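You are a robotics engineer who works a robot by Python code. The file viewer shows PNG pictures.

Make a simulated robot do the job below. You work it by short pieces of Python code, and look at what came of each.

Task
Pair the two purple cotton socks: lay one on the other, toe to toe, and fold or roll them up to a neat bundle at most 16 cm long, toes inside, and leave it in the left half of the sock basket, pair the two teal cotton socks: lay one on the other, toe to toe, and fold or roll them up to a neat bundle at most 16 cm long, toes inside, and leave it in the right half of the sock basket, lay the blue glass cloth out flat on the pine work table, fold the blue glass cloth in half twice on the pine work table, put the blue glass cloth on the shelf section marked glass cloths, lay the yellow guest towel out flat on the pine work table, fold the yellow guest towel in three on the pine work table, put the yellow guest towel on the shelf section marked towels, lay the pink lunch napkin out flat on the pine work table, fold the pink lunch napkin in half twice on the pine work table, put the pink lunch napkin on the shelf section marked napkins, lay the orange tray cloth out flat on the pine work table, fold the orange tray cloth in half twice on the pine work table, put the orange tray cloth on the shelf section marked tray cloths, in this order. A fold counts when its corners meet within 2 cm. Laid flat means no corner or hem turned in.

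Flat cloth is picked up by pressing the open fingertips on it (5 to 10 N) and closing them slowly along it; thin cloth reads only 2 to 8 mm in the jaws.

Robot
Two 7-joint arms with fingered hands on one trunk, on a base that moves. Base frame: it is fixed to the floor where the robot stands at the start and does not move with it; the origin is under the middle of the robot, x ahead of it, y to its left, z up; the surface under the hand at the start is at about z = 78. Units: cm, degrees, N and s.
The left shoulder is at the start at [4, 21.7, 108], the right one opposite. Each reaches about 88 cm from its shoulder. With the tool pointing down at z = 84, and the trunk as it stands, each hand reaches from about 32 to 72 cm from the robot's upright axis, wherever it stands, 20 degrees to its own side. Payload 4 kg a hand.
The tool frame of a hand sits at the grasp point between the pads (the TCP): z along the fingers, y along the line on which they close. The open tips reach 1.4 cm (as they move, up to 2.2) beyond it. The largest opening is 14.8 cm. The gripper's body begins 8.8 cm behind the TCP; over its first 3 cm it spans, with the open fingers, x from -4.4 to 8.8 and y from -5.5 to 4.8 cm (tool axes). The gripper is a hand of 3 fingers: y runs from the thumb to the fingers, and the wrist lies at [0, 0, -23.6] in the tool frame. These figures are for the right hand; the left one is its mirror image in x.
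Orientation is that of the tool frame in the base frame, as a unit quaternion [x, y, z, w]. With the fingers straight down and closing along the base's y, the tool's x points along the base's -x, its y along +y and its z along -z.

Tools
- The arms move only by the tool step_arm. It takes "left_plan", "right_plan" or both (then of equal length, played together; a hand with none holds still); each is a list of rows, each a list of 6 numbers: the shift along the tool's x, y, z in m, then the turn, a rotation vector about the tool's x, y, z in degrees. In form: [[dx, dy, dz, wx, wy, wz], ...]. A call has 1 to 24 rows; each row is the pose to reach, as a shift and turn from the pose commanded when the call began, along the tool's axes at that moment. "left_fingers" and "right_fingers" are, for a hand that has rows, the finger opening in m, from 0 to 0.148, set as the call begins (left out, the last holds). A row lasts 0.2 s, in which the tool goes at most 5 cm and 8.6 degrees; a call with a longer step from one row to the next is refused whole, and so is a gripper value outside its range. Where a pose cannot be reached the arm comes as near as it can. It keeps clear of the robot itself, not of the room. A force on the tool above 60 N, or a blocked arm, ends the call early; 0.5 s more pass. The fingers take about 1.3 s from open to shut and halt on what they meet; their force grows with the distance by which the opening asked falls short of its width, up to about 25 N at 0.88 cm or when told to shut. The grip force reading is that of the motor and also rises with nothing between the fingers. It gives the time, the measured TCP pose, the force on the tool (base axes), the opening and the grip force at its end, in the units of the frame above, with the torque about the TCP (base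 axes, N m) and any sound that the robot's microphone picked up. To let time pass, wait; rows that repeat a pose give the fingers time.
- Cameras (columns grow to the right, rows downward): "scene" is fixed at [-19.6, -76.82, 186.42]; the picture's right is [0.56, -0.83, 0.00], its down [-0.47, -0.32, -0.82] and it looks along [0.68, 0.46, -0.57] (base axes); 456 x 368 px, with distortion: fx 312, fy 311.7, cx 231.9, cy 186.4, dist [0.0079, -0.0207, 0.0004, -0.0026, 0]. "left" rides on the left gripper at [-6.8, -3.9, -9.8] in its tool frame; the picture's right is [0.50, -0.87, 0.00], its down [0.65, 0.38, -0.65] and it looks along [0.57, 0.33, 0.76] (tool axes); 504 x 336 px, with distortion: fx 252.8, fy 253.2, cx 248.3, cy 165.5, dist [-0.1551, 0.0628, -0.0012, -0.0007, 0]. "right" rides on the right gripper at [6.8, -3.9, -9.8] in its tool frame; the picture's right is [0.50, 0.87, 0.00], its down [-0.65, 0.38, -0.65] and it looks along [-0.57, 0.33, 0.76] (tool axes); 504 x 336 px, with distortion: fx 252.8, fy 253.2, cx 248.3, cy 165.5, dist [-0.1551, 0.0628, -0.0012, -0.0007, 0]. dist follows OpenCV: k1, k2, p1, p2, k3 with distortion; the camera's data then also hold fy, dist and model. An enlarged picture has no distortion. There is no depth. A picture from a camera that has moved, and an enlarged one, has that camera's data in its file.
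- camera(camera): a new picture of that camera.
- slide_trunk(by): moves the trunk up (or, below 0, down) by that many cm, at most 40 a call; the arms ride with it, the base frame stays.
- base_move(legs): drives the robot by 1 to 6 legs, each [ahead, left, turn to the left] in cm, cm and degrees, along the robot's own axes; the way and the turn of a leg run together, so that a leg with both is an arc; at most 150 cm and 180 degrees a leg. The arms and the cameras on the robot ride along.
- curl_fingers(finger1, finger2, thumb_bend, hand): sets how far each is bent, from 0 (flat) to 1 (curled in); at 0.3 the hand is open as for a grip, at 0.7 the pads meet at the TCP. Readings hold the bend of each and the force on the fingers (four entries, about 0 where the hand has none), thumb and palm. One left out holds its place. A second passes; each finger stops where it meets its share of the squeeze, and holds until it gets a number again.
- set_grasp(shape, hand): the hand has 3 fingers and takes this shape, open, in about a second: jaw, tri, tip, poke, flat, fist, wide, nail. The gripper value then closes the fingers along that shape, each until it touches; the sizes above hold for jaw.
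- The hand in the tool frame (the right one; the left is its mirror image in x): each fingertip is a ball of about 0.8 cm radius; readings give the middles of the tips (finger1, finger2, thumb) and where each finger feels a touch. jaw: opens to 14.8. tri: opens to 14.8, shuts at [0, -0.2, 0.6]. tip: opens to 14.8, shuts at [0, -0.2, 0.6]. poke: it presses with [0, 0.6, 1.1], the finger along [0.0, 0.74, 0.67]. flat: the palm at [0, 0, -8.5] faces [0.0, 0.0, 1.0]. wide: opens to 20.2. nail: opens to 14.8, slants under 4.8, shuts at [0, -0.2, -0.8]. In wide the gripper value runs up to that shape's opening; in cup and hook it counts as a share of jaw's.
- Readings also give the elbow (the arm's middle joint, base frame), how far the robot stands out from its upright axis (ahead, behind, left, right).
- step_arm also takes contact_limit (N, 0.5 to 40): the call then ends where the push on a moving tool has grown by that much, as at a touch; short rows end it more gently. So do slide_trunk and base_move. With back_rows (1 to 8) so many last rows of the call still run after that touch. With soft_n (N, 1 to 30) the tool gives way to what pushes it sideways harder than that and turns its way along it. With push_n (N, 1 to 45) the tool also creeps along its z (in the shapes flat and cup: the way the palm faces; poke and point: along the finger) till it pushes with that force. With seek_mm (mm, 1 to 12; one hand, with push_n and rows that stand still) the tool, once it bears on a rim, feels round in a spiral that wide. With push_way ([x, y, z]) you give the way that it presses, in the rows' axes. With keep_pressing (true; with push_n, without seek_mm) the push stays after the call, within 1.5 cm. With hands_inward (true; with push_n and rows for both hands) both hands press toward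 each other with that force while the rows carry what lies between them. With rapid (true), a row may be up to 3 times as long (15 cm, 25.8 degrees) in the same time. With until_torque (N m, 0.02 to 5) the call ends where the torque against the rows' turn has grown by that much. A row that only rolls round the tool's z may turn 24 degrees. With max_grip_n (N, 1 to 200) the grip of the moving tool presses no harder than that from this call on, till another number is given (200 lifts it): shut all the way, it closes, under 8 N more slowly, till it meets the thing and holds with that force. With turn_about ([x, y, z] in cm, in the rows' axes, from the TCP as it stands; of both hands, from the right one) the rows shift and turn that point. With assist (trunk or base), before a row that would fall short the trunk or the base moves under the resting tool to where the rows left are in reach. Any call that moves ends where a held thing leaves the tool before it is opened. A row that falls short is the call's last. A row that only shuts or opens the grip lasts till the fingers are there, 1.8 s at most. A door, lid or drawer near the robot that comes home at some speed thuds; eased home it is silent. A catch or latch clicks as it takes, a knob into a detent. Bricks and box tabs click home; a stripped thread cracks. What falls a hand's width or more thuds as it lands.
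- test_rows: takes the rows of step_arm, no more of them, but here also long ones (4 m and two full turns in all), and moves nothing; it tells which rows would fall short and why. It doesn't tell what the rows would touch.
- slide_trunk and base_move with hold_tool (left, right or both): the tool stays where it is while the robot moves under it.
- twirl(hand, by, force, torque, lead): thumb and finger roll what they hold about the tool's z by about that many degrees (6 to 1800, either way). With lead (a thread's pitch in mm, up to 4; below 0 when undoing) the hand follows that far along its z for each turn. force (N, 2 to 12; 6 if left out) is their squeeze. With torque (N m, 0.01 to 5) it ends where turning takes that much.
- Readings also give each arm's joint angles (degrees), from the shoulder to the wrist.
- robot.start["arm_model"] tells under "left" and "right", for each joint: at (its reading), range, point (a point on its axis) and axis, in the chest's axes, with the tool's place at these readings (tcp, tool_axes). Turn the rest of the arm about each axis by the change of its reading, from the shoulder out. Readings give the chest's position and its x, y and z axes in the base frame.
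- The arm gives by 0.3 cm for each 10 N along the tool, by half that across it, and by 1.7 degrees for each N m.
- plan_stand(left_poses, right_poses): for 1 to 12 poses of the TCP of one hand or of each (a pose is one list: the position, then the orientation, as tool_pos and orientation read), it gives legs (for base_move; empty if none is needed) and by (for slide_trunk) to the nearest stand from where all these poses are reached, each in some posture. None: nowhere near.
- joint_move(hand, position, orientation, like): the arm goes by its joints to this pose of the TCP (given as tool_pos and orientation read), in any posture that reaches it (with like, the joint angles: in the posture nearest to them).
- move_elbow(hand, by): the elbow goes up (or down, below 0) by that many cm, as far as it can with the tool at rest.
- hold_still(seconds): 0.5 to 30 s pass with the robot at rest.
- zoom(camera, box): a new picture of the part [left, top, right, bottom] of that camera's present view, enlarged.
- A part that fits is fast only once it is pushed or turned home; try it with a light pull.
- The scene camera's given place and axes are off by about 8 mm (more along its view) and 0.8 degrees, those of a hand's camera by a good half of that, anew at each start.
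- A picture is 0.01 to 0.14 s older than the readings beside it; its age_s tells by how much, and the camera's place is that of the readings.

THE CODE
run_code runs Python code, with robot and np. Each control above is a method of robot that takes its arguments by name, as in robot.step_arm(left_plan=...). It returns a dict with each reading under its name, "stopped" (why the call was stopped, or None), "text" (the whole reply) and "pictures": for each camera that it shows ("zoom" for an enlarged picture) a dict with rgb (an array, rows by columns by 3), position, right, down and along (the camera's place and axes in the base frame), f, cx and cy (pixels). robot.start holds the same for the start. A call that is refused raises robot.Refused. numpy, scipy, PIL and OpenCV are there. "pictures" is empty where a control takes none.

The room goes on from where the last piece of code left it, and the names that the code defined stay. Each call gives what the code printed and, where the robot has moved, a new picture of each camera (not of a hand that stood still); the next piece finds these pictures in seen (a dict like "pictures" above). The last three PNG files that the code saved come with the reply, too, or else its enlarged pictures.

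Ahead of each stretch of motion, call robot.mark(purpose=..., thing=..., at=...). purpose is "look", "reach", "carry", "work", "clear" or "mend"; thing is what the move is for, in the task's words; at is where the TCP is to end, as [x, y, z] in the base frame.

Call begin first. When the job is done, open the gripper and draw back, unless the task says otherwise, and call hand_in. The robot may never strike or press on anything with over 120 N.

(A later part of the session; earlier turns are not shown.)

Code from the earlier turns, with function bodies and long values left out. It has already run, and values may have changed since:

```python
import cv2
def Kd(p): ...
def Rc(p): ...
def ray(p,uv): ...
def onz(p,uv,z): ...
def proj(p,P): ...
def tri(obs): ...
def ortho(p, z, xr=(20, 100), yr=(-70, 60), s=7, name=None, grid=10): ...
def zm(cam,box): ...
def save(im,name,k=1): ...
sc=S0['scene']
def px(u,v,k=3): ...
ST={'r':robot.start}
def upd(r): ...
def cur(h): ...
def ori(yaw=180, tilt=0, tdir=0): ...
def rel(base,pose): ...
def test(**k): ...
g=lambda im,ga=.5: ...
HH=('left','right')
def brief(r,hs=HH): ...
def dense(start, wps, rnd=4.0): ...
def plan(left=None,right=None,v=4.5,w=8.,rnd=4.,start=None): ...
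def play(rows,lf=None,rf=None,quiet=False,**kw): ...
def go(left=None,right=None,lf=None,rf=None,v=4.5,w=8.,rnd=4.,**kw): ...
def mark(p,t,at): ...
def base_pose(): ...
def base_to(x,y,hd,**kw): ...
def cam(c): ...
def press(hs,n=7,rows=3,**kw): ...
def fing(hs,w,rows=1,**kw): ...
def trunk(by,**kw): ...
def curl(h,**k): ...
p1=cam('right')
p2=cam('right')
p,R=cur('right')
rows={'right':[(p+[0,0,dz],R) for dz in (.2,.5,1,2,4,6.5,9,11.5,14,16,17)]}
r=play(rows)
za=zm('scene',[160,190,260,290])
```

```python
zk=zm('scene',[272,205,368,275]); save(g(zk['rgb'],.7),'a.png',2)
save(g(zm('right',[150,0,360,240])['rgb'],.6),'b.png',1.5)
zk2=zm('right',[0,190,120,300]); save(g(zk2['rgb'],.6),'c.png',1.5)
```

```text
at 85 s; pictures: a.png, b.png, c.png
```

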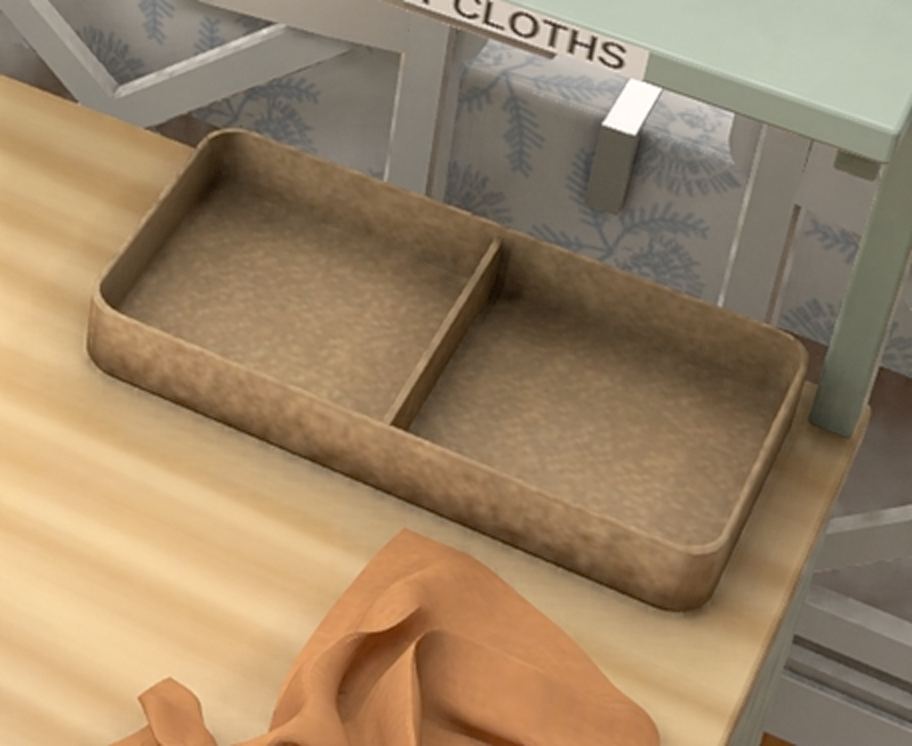

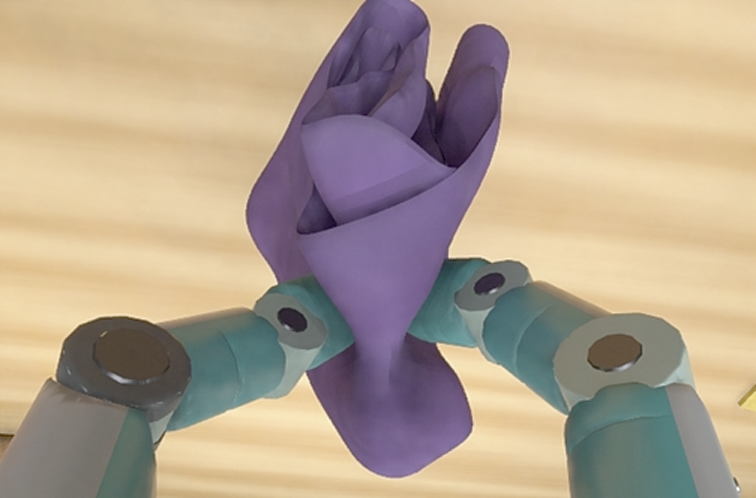

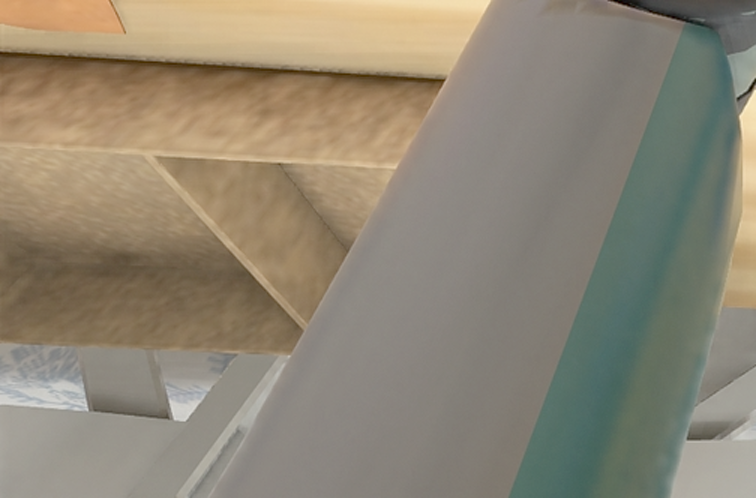

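```python
print('bottom',onz(zk,[px(130,384,2),px(650,603,2)],78))
for z in (82,83,84): print(z,onz(zk,[px(130,322,2),px(660,543,2),px(388,422,2),px(498,238,2),px(150,210,2),px(770,445,2)],z)[:,:2].ravel())
print(onz(zk2,[px(150,57,1.5),px(400,76,1.5)],78),onz(zk2,[px(150,156,1.5)],83))
def standq(R,p): return list(map(float,p))+list(map(float,R.as_quat()))
print(robot.plan_stand(right_poses=[standq(ori(150,70,0),(98,-41,98)),standq(ori(150,42,0),(89,-41,86))])['text'])
save(g(zm('scene',[320,190,370,235])['rgb'],.8),'a.png',1.5)
```

```text
bottom [[ 85.46 -37.43  78.  ]
 [ 86.08 -64.21  78.  ]]
82 [ 85.57 -36.95  86.   -63.9   86.27 -50.44 102.08 -50.14  93.88 -34.07  95.14 -66.31]
83 [ 84.57 -37.33  84.99 -64.03  85.26 -50.7  100.92 -50.39  92.8  -34.48  94.04 -66.41]
84 [ 83.56 -37.71  83.98 -64.15  84.24 -50.95  99.75 -50.65  91.71 -34.88  92.94 -66.51]
[[ 84.41 -52.78  78.  ]
 [ 84.63 -42.87  78.  ]] [[ 83.91 -49.    83.  ]]
legs: [[7.5, -22.5, 0.0], [0.0, 0.0, 60.0]]
by: 0.0
at 85 s; pictures: scene, a.png
```

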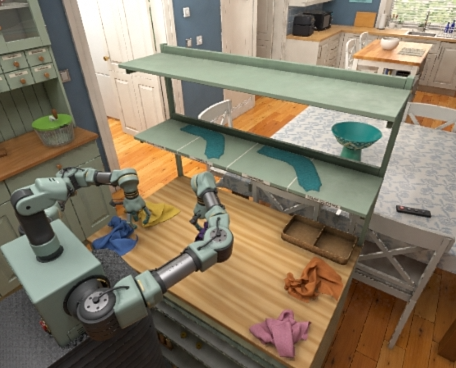

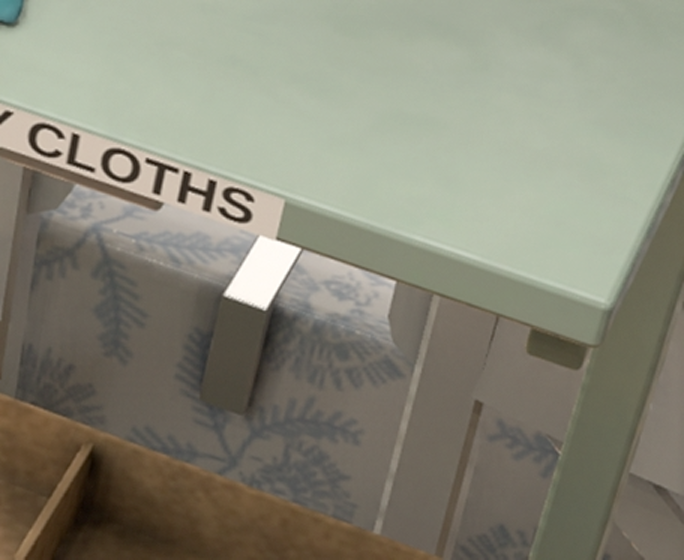

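```python
mark('carry','purple cotton socks',[78,-41.5,96.5])
r=base_to(2,-20,55,hold_tool='right'); brief(r)
W=[((66,-30,96.5),ori(115,25,-10)),((78,-41.5,96.5),ori(150,62,0))]
test(right=W+[((96,-41.5,96),ori(150,72,0)),((96.5,-41.5,91),ori(150,65,0)),((89,-41.5,85.5),ori(150,42,0))]);
```

```text
base [1.91, -20.24, 54.0] None
L p [4.89, 29.79, 91.67] F [0.0, 0.2, 0.9] w 3.37 g 0.2 q [84, 57, -78, 120, -131, 120, 102] el [-23, 31, 112]
R p [54.61, -13.92, 96.59] F [-0.3, -0.4, -1.0] w 0.87 g 0.0 q [77, 77, -61, 124, -131, 132, 168] el [57, -41, 113]
right hand would fall short: row 2, 3, 4 (row 2: joint 5 at its end (1 is at the shoulder); short by 6.0 cm and 18.0 degrees; another posture of the arm reaches the last pose; with assist the robot looks for a place from which the rows are in reach)
right fingertips at the last pose, as now bent (base frame): [[87.9, -42.1, 83.8], [88.9, -32.3, 85.5], [89.6, -41.9, 85.6]]
at 94 s; pictures: scene, right, left
```

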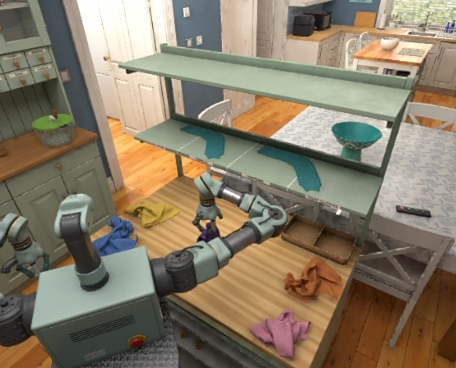

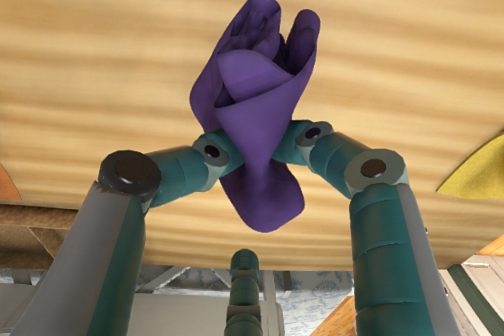

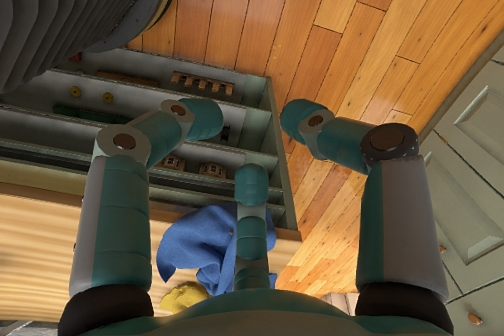

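```python
from scipy.optimize import least_squares
AM=robot.start['arm_model']
def chest(r=None):
    r=r or ST['r']; return np.array(r['chest position'],float),np.array(r['chest axes'],float).T
print(ST['r']['chest axes'],ST['r']['robot x, y, heading'])
def fkc(h,q):
    m=AM[h]; R=np.eye(3); t=np.zeros(3); pts=[]
    for i in range(7):
        a=np.array(m['axis'][i],float); a/=np.linalg.norm(a); p=np.array(m['point'][i],float)
        pts.append(R@p+t)
        Ri=cv2.Rodrigues(a*np.radians(q[i]-m['at'][i]))[0]
        t=t+R@(p-Ri@p); R=R@Ri
    return R@np.array(m['tcp'])+t,R@np.array(m['tool_axes'],float).T,np.array(pts)
def fk(h,q,ch=None):
    c,C=ch or chest(); p,R,pts=fkc(h,q); return C@p+c,C@R,pts@C.T+c
for h in HH:
    p,R,pts=fk(h,ST['r'][h+'_joint angles']); print(p,cur(h)[0],pts[3],ST['r'][h+'_elbow'])
    c,C=chest(); p,R,pts=fk(h,ST['r'][h+'_joint angles'],(c,C.T)); print('T',p)
```

```text
[[0.5885, 0.8085, -0.0034], [-0.8085, 0.5885, 0.0007], [0.0026, 0.0024, 1.0]] [1.91, -20.24, 54.0]
[ 4.61 29.55 91.88] [ 4.89 29.79 91.67] [-23.05  31.   111.79] [-23.19, 31.1, 112.06]
T [ 48.98 -36.99  92.17]
[ 54.32 -14.41  96.66] [ 54.61 -13.92  96.59] [ 56.76 -41.46 112.59] [56.57, -41.35, 112.76]
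T [ -8.15 -70.76  96.8 ]
at 94 s; pictures: none, as the robot has not moved
```

```python
def ik(h,p,R,q0,ez=None,ch=None,wq=0.003):
    lo,hi=np.array(AM[h]['range'],float).T; lo=lo+3; hi=hi-3
    Rm=R.as_matrix(); q0=np.clip(np.array(q0,float),lo+.1,hi-.1); p=np.array(p,float); ch=ch or chest()
    def f(q):
        pp,RR,pts=fk(h,q,ch)
        e=np.r_[pp-p,np.degrees(cv2.Rodrigues(RR@Rm.T)[0].ravel())*.4,(q-q0)*wq]
        return e if ez is None else np.r_[e,(pts[3][2]-ez)*.05]
    s=least_squares(f,q0,bounds=(lo,hi),max_nfev=80)
    pp,RR,pts=fk(h,s.x,ch)
    return s.x,float(np.linalg.norm(s.fun[:6])),pts
q0=ST['r']['right_joint angles']
for tp,R in (((78,-41.5,96.5),ori(150,62,0)),((96,-41.5,96),ori(150,72,0)),((96.5,-41.5,91),ori(150,60,0)),((89,-41.5,85.5),ori(150,42,0))):
    print(tp)
    for ez in (95,105,115,125):
        q,e,pts=ik('right',tp,R,[80,60,-70,60,-140,80,60],ez); print('  ',ez,q.round(),round(e,2),'el',pts[3].round(),'wr',pts[5].round())
```

```text
(78, -41.5, 96.5)
   95 [ 108.  125. -104.  118. -161.   64.   70.] 2.4 el [ 37. -62. 107.] wr [ 58. -44. 109.]
   105 [ 106.  124. -103.  118. -161.   63.   73.] 2.39 el [ 38. -62. 108.] wr [ 58. -44. 109.]
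   115 [ 103.  124. -102.  118. -161.   62.   75.] 2.4 el [ 38. -63. 109.] wr [ 58. -44. 109.]
   125 [  99.  123. -101.  118. -161.   61.   78.] 2.41 el [ 38. -63. 110.] wr [ 58. -44. 110.]
(96, -41.5, 96)
   95 [ 158.  115. -138.   76. -161.   42.   56.] 1.66 el [ 48. -52. 100.] wr [ 74. -43. 104.]
   105 [ 155.  113. -138.   76. -161.   41.   59.] 1.66 el [ 48. -52. 101.] wr [ 74. -43. 104.]
   115 [ 152.  112. -138.   76. -161.   40.   63.] 1.68 el [ 48. -53. 102.] wr [ 74. -43. 104.]
   125 [ 149.  110. -138.   76. -161.   39.   67.] 1.71 el [ 48. -53. 103.] wr [ 74. -43. 104.]
(96.5, -41.5, 91)
   95 [ 131.   98. -144.   70. -154.   36.   86.] 0.08 el [ 51. -52. 110.] wr [ 76. -42. 103.]
   105 [ 131.   98. -144.   70. -154.   36.   86.] 0.02 el [ 51. -52. 110.] wr [ 76. -42. 103.]
   115 [  62.   94.  -88.   70. -156.   29.  105.] 0.01 el [ 52. -51. 113.] wr [ 76. -42. 103.]
   125 [   2.   97.  -39.   70. -161.   25.  123.] 0.04 el [ 53. -49. 116.] wr [ 76. -42. 103.]
(89, -41.5, 85.5)
   95 [ 162.  118. -140.   80. -161.   77.   36.] 0.01 el [ 47. -51.  98.] wr [ 73. -42. 103.]
   105 [ 135.  106. -138.   80. -144.   59.   59.] 0.0 el [ 48. -54. 106.] wr [ 73. -42. 103.]
   115 [  65.   98.  -92.   79. -132.   40.   80.] 0.0 el [ 50. -53. 114.] wr [ 73. -42. 103.]
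   125 [  -2.  104.  -45.   80. -128.   23.  105.] 0.01 el [ 53. -49. 120.] wr [ 73. -42. 103.]
at 94 s; pictures: none, as the robot has not moved
```

```python
W=[((66,-30,97),ori(115,20,15)),((80,-43,96.5),ori(162,48,12))]
W2=[((87,-42.5,95.5),ori(162,55,12)),((95.5,-41,91.5),ori(162,58,12)),((88.5,-42.5,85.5),ori(162,42,12))]
r=test(right=W+W2)
if 'every row' in r['text']:
    go(right=W,v=3.5,w=6,rnd=8)
    za=zm('scene',[260,180,370,280]); save(g(za['rgb'],.7),'a.png',2)
    save(g(cam('right')['rgb'],.7),'b.png',2)
```

```text
every row is in reach
right fingertips at the last pose, as now bent (base frame): [[87.6, -43.3, 83.8], [86.5, -33.5, 85.5], [89.2, -42.8, 85.6]]
R p [79.7, -43.0, 96.52] F [-0.5, -0.3, 0.3] w 0.8 g 0.1 q [80, 121, -90, 107, -132, 47, 62] el [39, -62, 117]
at 101 s; pictures: scene, right, a.png, b.png
```

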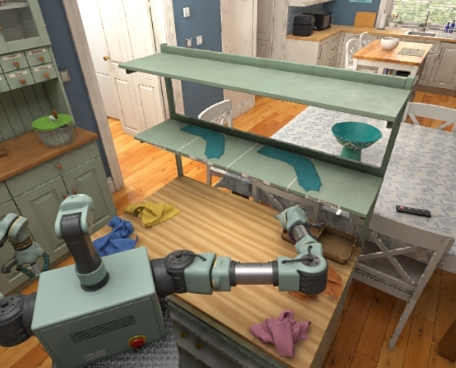

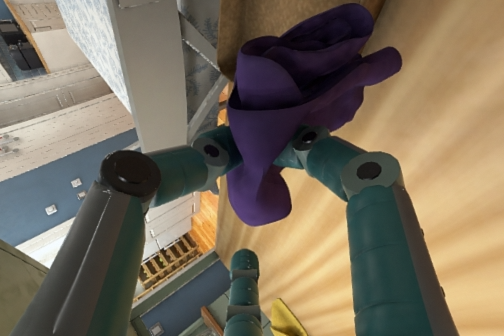

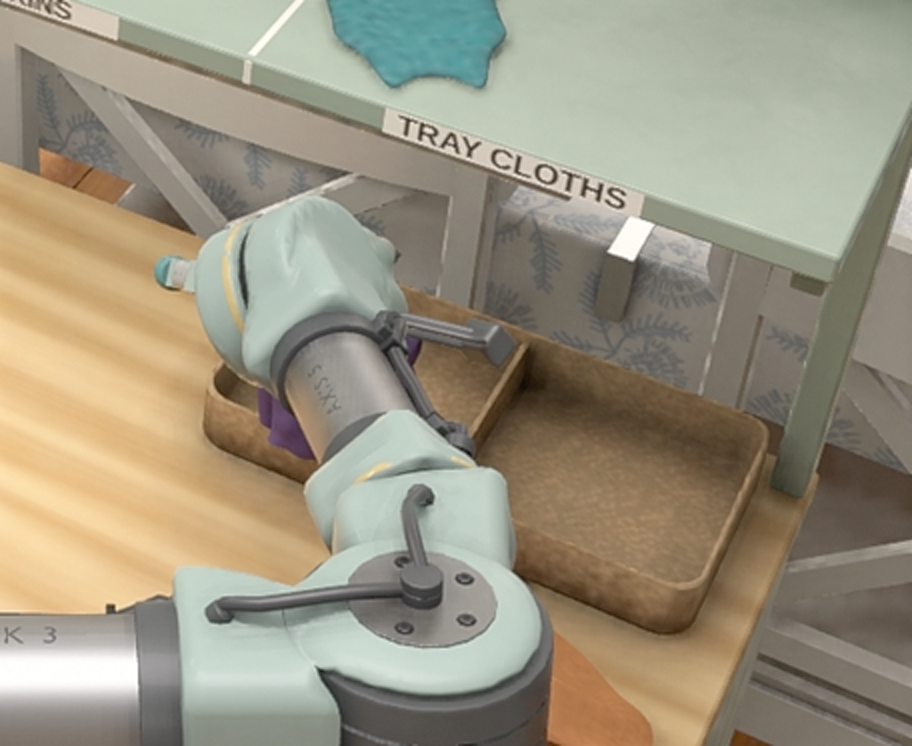

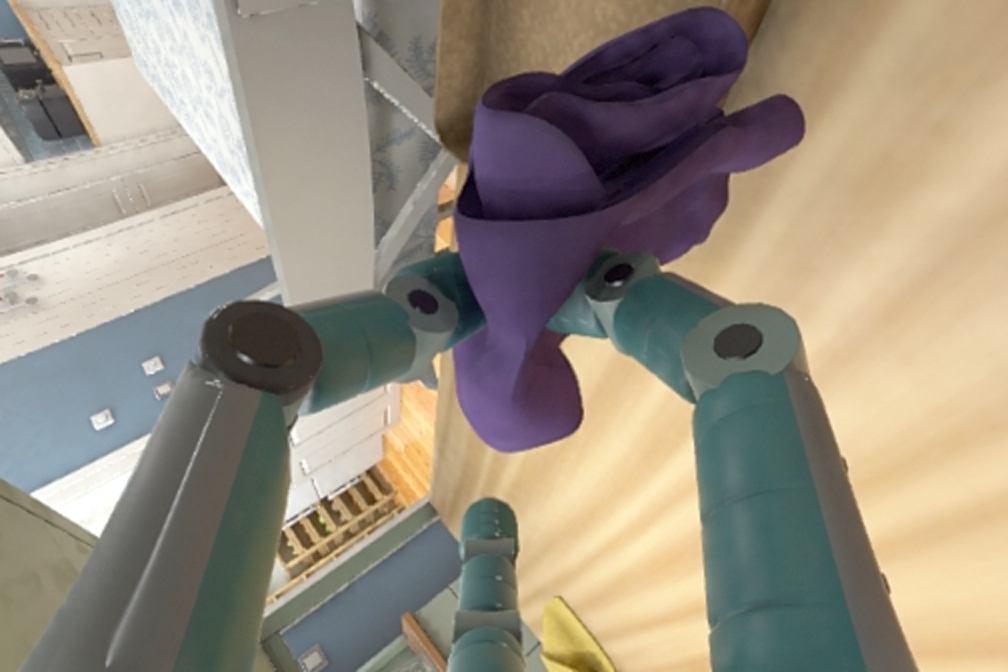

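```python
mark('carry','purple cotton socks',[88.5,-41.3,85.3])
r=go(right=[((87,-41.5,94.7),ori(162,56,12)),((96.8,-40,90),ori(162,58,12))],v=2.5,w=5,rnd=4)
p1=cam('right')
if not r['stopped']:
    r=go(right=[((94.5,-40.4,87.5),ori(162,52,12)),((88.7,-41.3,85.3),ori(162,42,12))],v=1.8,w=4,rnd=3)
za=zm('scene',[260,180,370,280]); save(g(za['rgb'],.7),'a.png',2)
save(g(np.hstack([p1['rgb'],cam('right')['rgb']]),.7),'b.png',1.6)
```

```text
R p [96.98, -40.18, 89.93] F [1.0, -0.1, -0.4] w 0.76 g 0.1 q [85, 94, -111, 63, -118, 14, 68] el [52, -51, 113]
R p [88.72, -41.3, 85.46] F [-1.1, -1.0, 0.5] w 0.76 g 0.1 q [82, 101, -105, 78, -114, 34, 54] el [49, -55, 113]
at 105 s; pictures: scene, right, a.png, b.png
```

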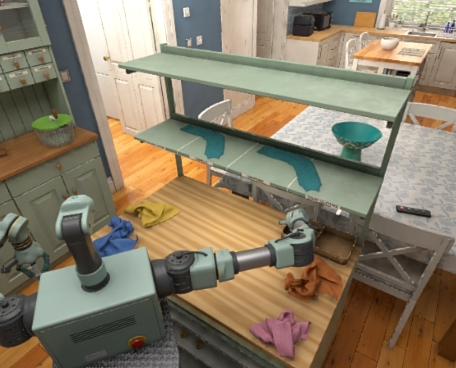

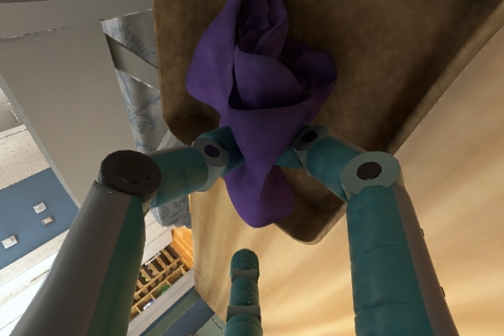

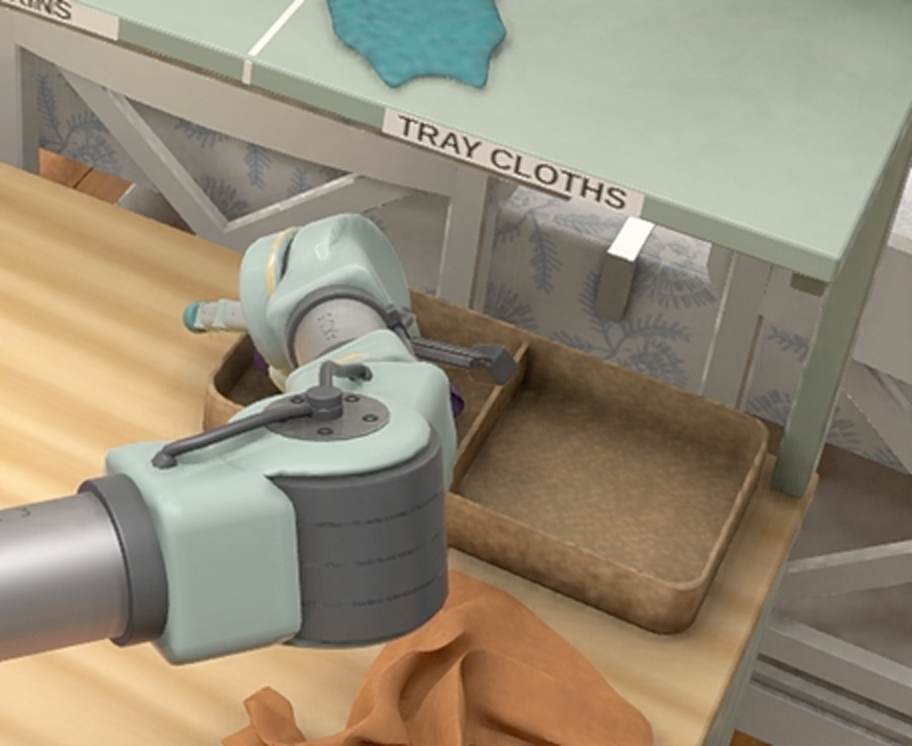

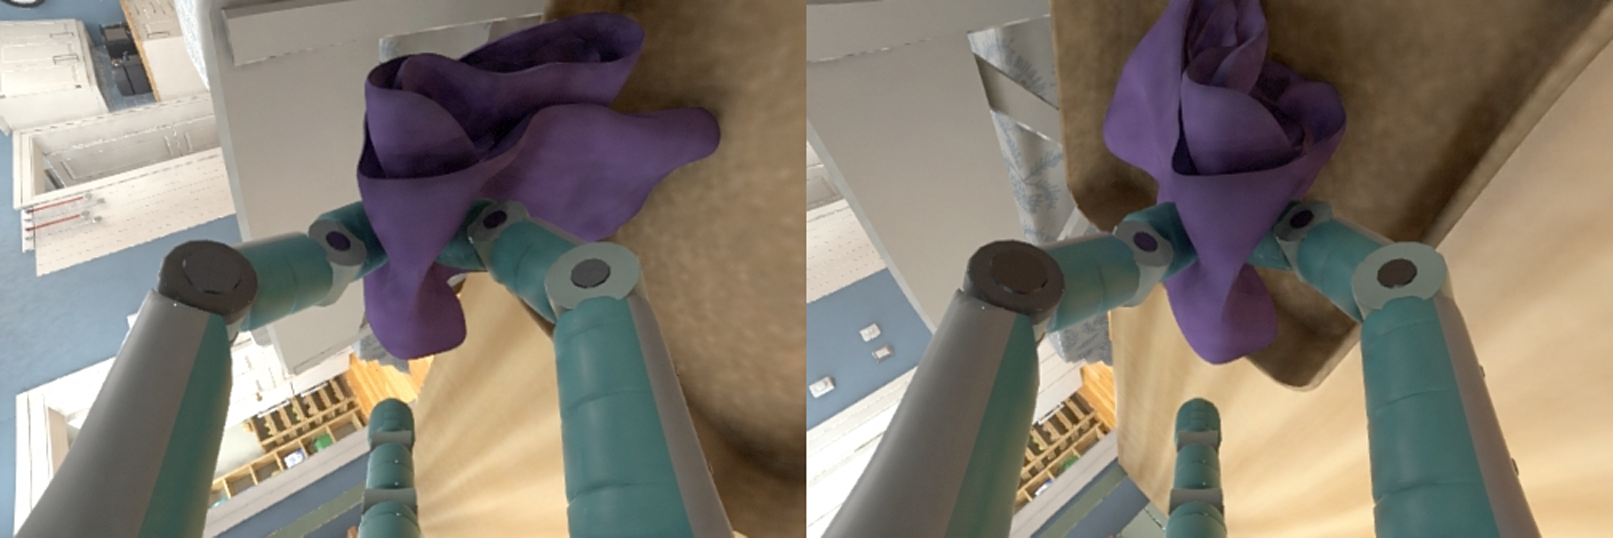

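```python
go(right=[((88.2,-41.3,84.6),ori(162,36,12))],v=1.5,w=4)
mark('clear','purple cotton socks',[74,-40,93])
curl('right',finger1=.6,thumb_bend=.56)
p1=cam('right')
r=go(right=[((85.5,-41.8,87.5),ori(162,42,12)),((75,-38,93),ori(150,40,12))],v=3,rnd=3)
za=zm('scene',[272,205,368,275]); save(g(za['rgb'],.7),'a.png',2)
save(g(np.hstack([p1['rgb'],cam('right')['rgb']]),.6),'b.png',1.6)
```

```text
R p [88.16, -41.32, 84.58] F [0.2, 0.0, -0.3] w 0.75 g 0.0 q [81, 100, -103, 75, -109, 41, 46] el [50, -54, 113]
right bend [0.6, 0.2, 0.56] tips [[2.34, 1.23, 0.55], [-8.07, 4.71, -0.01], [-0.01, -3.27, 0.59]] w 3.68 g 0.0 ff [0.0, 0.0, 0.0, 0.0, 0.1, 0.0] F [-0.1, -0.6, 0.0] None
R p [75.02, -37.98, 92.89] F [0.0, -0.1, 0.5] w 3.74 g 0.0 q [83, 118, -92, 117, -139, 63, 78] el [41, -61, 116]
at 110 s; pictures: scene, right, a.png, b.png
```

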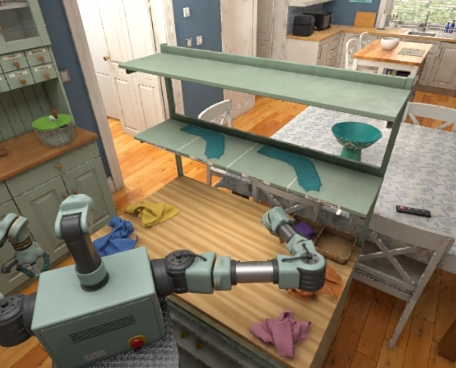

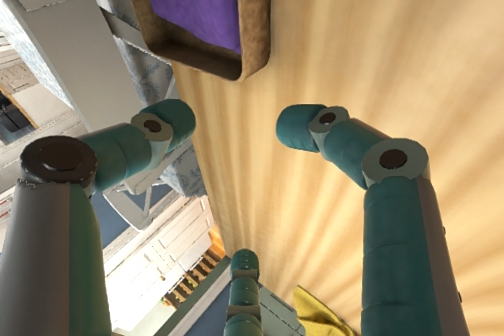

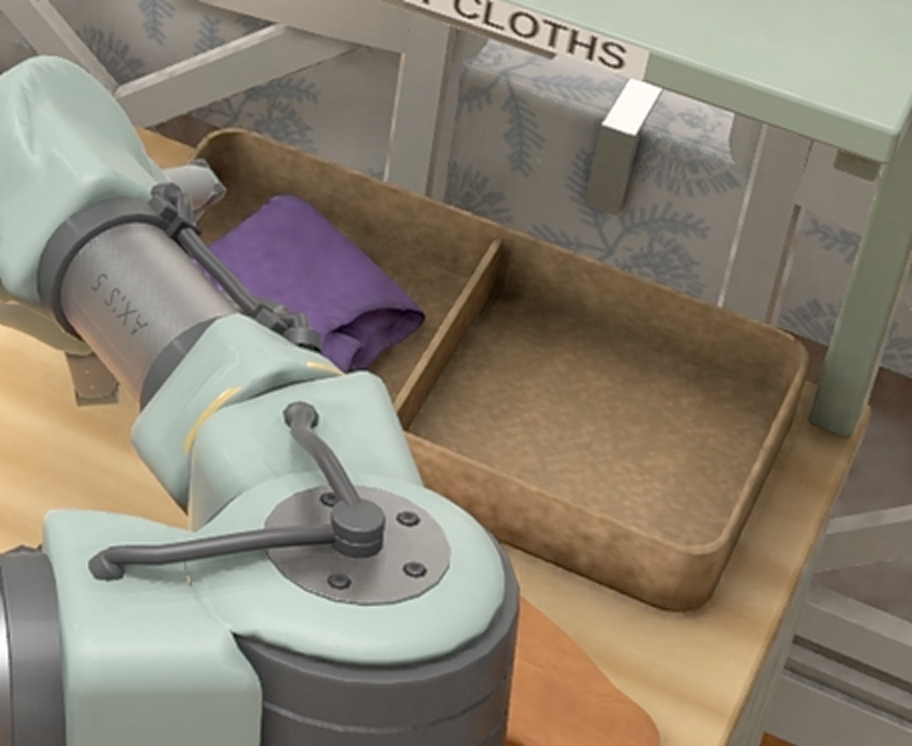

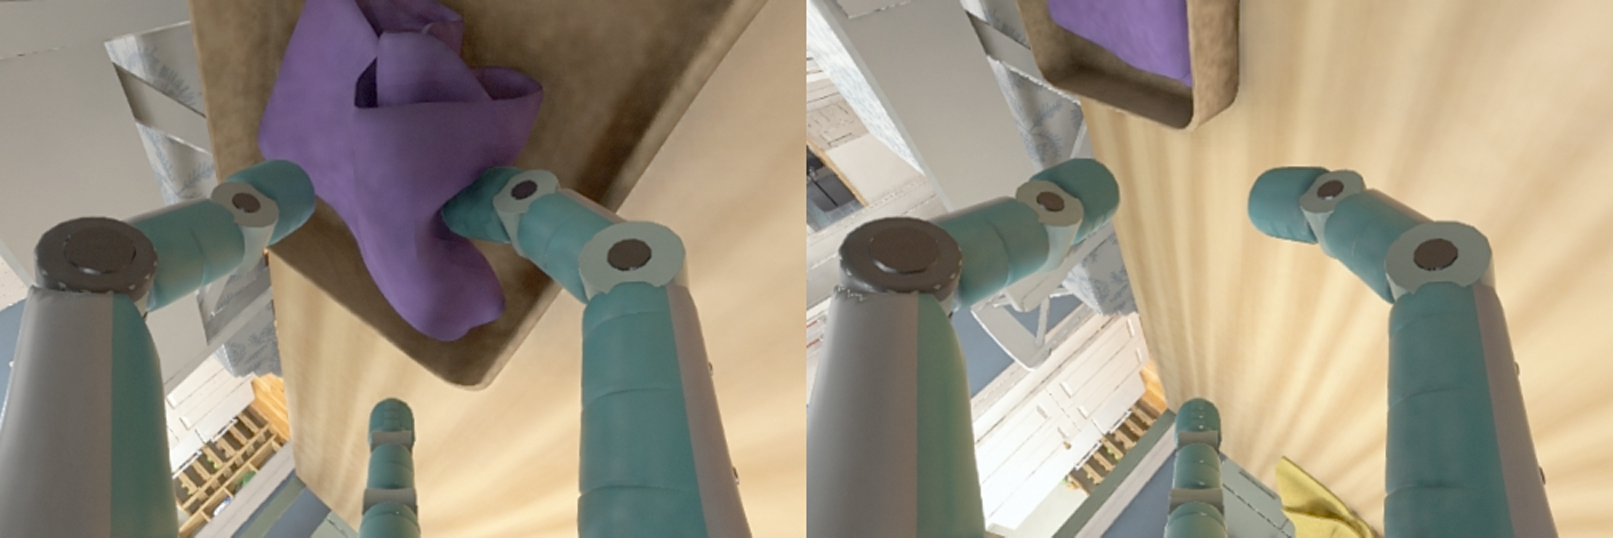

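```python
# wrist top from the first picture
rr=ray(sc,px(440,449))[0]; o=sc['position']
for x in (53,55,57): t=(x-o[0])/rr[0]; print(o+t*rr)
mark('reach','teal cotton sock',[63,-44,124])
W=[((64,-40,100),ori(140,15,0)),((62,-42,124),ori(123,10,-20))]
r=test(right=W)
go(right=[W[0]])
trunk(12)
go(right=[W[1]])
curl('right',finger1=.57,finger2=.57,thumb_bend=.2)
za=zm('scene',[272,205,368,275]); save(g(za['rgb'],.7),'a.png',2)
save(g(cam('right')['rgb'],.7),'b.png',2)
```

```text
[ 53.    13.24 127.46]
[ 55.    15.72 125.84]
[ 57.    18.2  124.21]
every row is in reach
right fingertips at the last pose, as now bent (base frame): [[59.4, -42.2, 123.0], [66.1, -33.6, 124.2], [63.8, -44.9, 123.9]]
R p [63.96, -39.91, 99.94] F [0.6, -0.5, 0.5] w 3.74 g 0.0 q [69, 122, -63, 120, -119, 100, 64] el [39, -61, 121]
chest [2.57, -19.86, 125.88] None
R p [62.13, -41.9, 124.08] F [-0.4, -0.6, -0.3] w 3.74 g 0.0 q [52, 126, -36, 108, -114, 122, 62] el [38, -59, 140]
right bend [0.56, 0.46, 0.37] tips [[2.94, 1.68, 0.58], [-4.29, 2.51, 1.24], [-0.01, -7.49, 0.58]] w 8.17 g 0.1 ff [0.0, 0.1, 0.0, 0.0, 0.0, 0.1] F [0.2, 0.0, -0.6] None
at 117 s; pictures: scene, right, left, a.png, b.png
```

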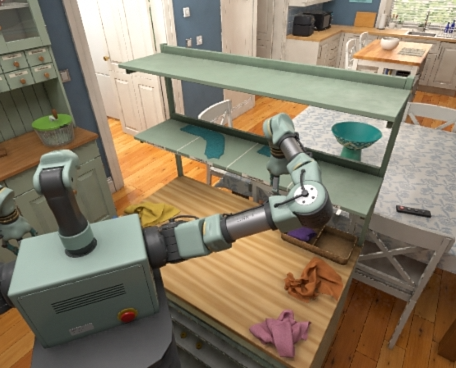

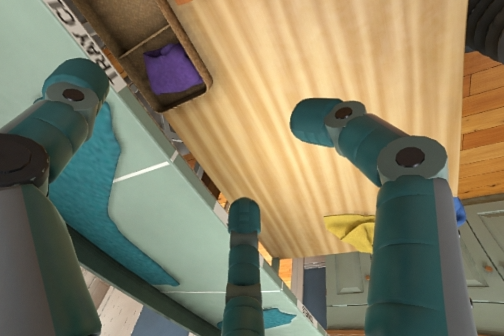

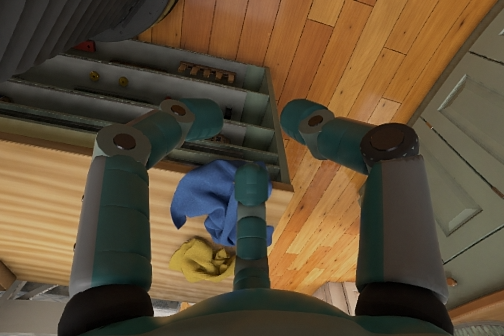

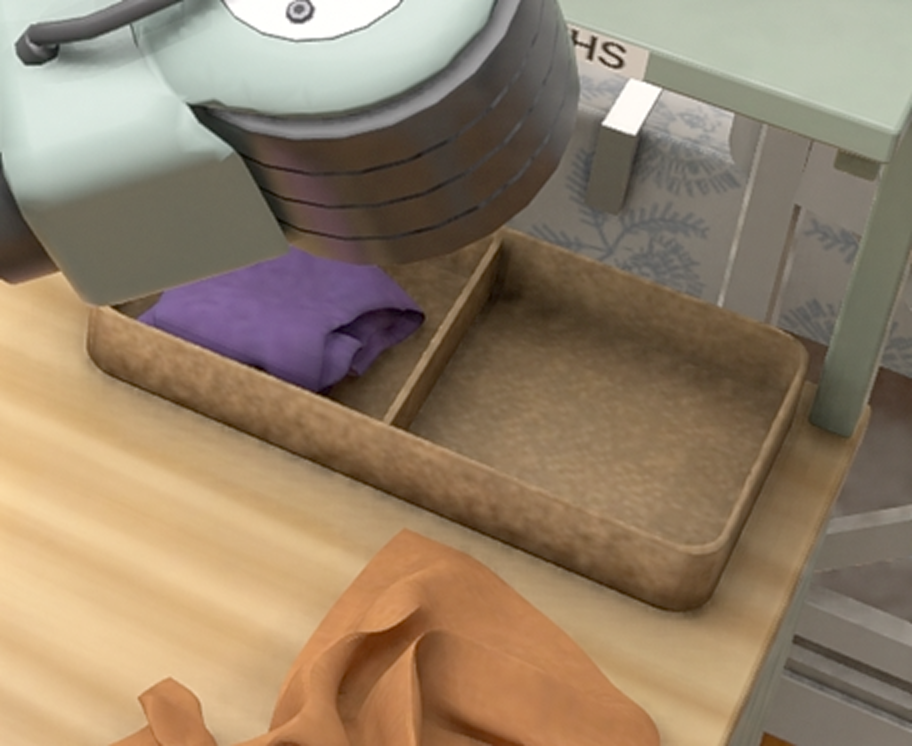

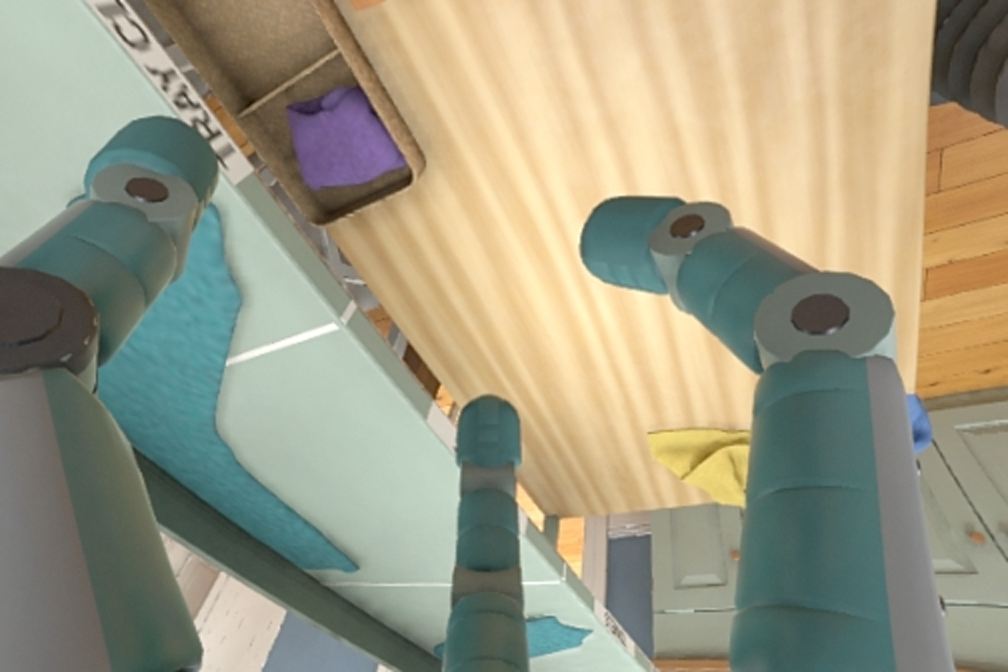

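```python
zb=zm('right',[125,20,225,120]); save(g(zb['rgb'],.7),'b.png',1.5)
ortho(zb,80.5,(82,104),(-54,-30),25,'o1.png',grid=5)
pr=cam('right')
zs=zm('scene',[250,140,390,250]); 
z0=sc
# white line between napkins and tray cloths at the shelf's front; label corner; cuff corner
zs0={'position':sc['position'],'right':sc['right'],'down':sc['down'],'along':sc['along'],**{k:zs[k] for k in('f','cx','cy')}}
print(tri([(zs0,[122,163]),(pr,px(341,325,2))]))
print(tri([(zs0,[183,185]),(pr,px(237,184,2))]))
print(tri([(zs0,[22,46]),(pr,px(357,569,2))]))
for z in(116,116.5,117):print(onz(zs0,[[189,176],[224,172],[160,156],[233,150]],z)[:,:2].ravel(), onz(pr,[px(212,203,2),px(240,303,2)],z)[:,:2].ravel())
save(zm('scene',[230,60,420,200])['rgb'],'a.png',2)
```

```text
(array([ 70.81, -40.72, 119.7 ]), [0.15681867176135195, 0.15681867176136086])
(array([ 73.5 , -47.11, 117.15]), [0.435954682044333, 0.4359546820443213])
(array([ 90.63, -16.02, 118.24]), [0.1085316417582919, 0.10853164175827625])
[ 77.7  -46.68  80.81 -49.83  79.65 -42.1   85.89 -49.03] [ 76.14 -46.61  79.42 -41.66]
[ 77.01 -46.9   80.1  -50.02  78.95 -42.35  85.14 -49.22] [ 75.59 -46.66  78.78 -41.85]
[ 76.32 -47.11  79.39 -50.21  78.24 -42.6   84.39 -49.42] [ 75.05 -46.71  78.14 -42.04]
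at 117 s; pictures: b.png, o1.png, a.png
```

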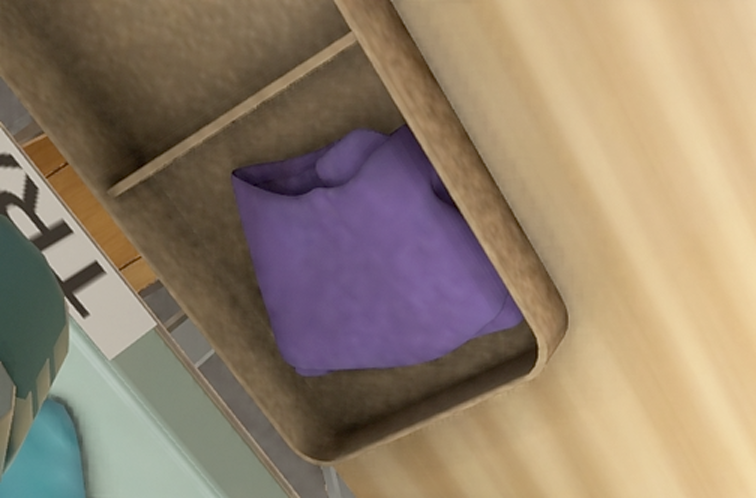

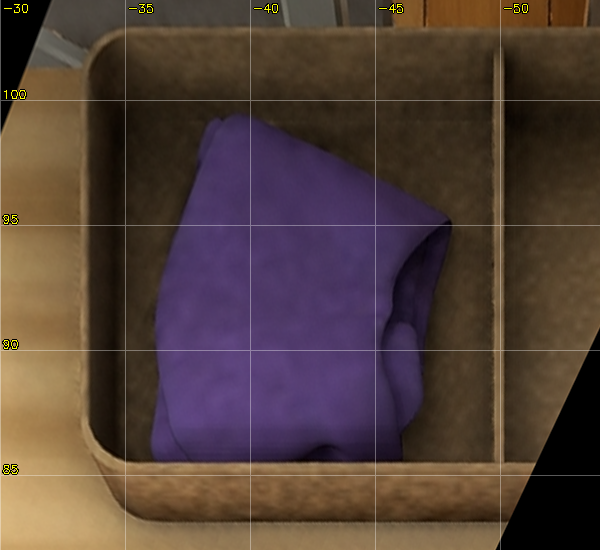

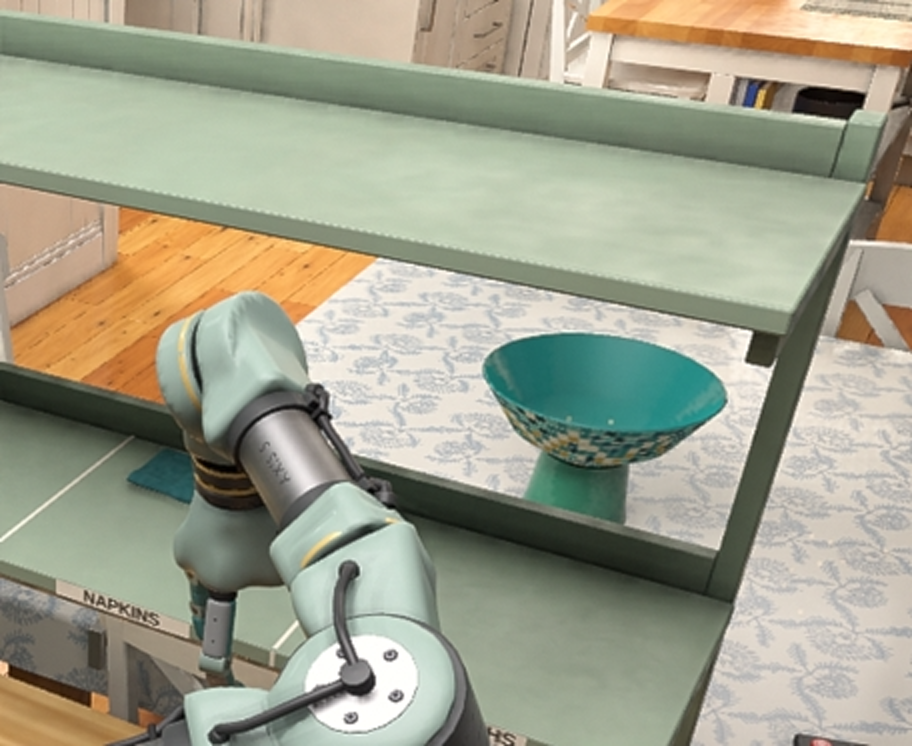

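```python
zu=zm('scene',[230,60,420,200])
for z in (149,150,151,152): print(z,onz(zu,[px(786,333,2),px(793,312,2),px(864,183,2)],z)[:,:2].ravel())
for z in (115.5,116,116.5,117): print(z,onz(zu,[px(733,603,2),px(273,655,2)],z)[:,:2].ravel(),onz(pr,[px(341,325,2),px(560,581,2),px(237,184,2),px(590,615,2)],z)[:,:2].ravel())
ortho(zs0|{'rgb':zs['rgb']},116.3,(70,104),(-58,-10),18,'o1.png',grid=5);
ortho(pr,116.3,(70,104),(-58,-10),18,'o2.png',grid=5);
```

```text
149 [ 80.65 -68.13  84.54 -67.82 115.94 -67.19]
150 [ 77.97 -68.37  81.76 -68.06 112.32 -67.45]
151 [ 75.29 -68.6   78.98 -68.3  108.7  -67.71]
152 [ 72.61 -68.83  76.19 -68.54 105.07 -67.96]
115.5 [105.12 -68.51  75.63 -38.81] [ 75.12 -38.18  75.25  -6.97  74.65 -46.7   75.34   1.37]
116 [104.24 -68.57  74.96 -39.08] [ 74.61 -38.46  74.75  -8.12  74.16 -46.75  74.83  -0.01]
116.5 [103.36 -68.63  74.29 -39.35] [ 74.11 -38.74  74.24  -9.26  73.67 -46.79  74.32  -1.39]
117 [102.48 -68.69  73.62 -39.61] [ 73.61 -39.02  73.74 -10.41  73.19 -46.84  73.82  -2.77]
at 117 s; pictures: o1.png, o2.png
```

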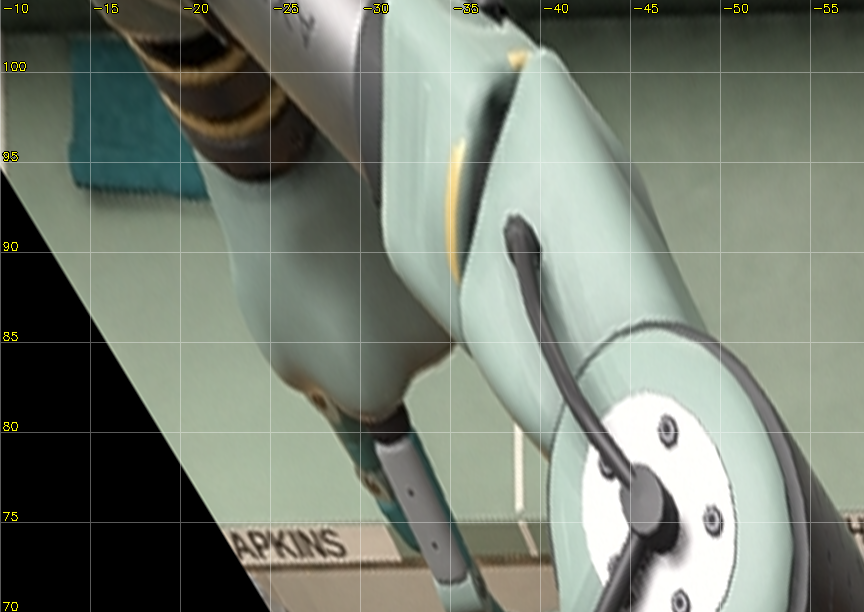

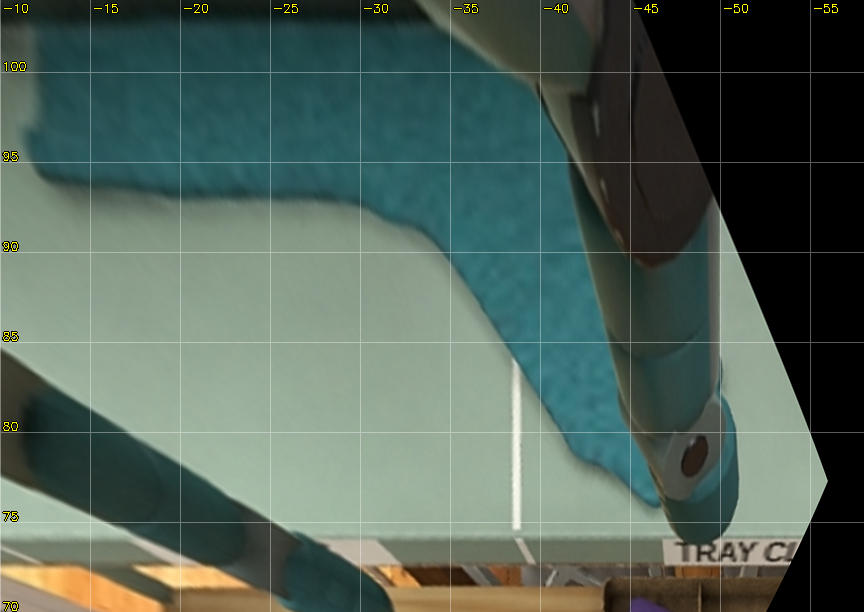

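```python
mark('reach','teal cotton sock',[80.8,-46.8,119])
curl('right',finger1=.6,finger2=.6,thumb_bend=.2)
r=go(right=[((78,-46,121.5),ori(124,18,-10)),((80.6,-46.7,120.3),ori(124,3,-10))],v=3,rnd=2)
print(r['right_fingertips'])
pr=cam('right')
ortho(pr,117.3,(70,92),(-58,-32),30,'o2.png',grid=5);
save(zm('scene',[230,60,420,200])['rgb'],'a.png',2)
```

```text
right bend [0.6, 0.6, 0.26] tips [[2.28, 1.31, 0.59], [-2.41, 1.24, 0.61], [-0.01, -9.81, -0.1]] w 9.9 g 0.1 ff [0.0, 0.0, 0.0, 0.0, 0.0, 0.1] F [0.6, 0.1, 0.2] None
R p [80.55, -47.05, 120.19] F [-0.5, 0.1, 0.1] w 10.06 g 0.0 q [2, 109, -6, 44, -116, 122, 22] el [52, -48, 138]
[[2.28, 1.31, 0.59], [-2.41, 1.24, 0.61], [-0.05, -9.96, -0.25]]
at 121 s; pictures: scene, right, o2.png, a.png
```

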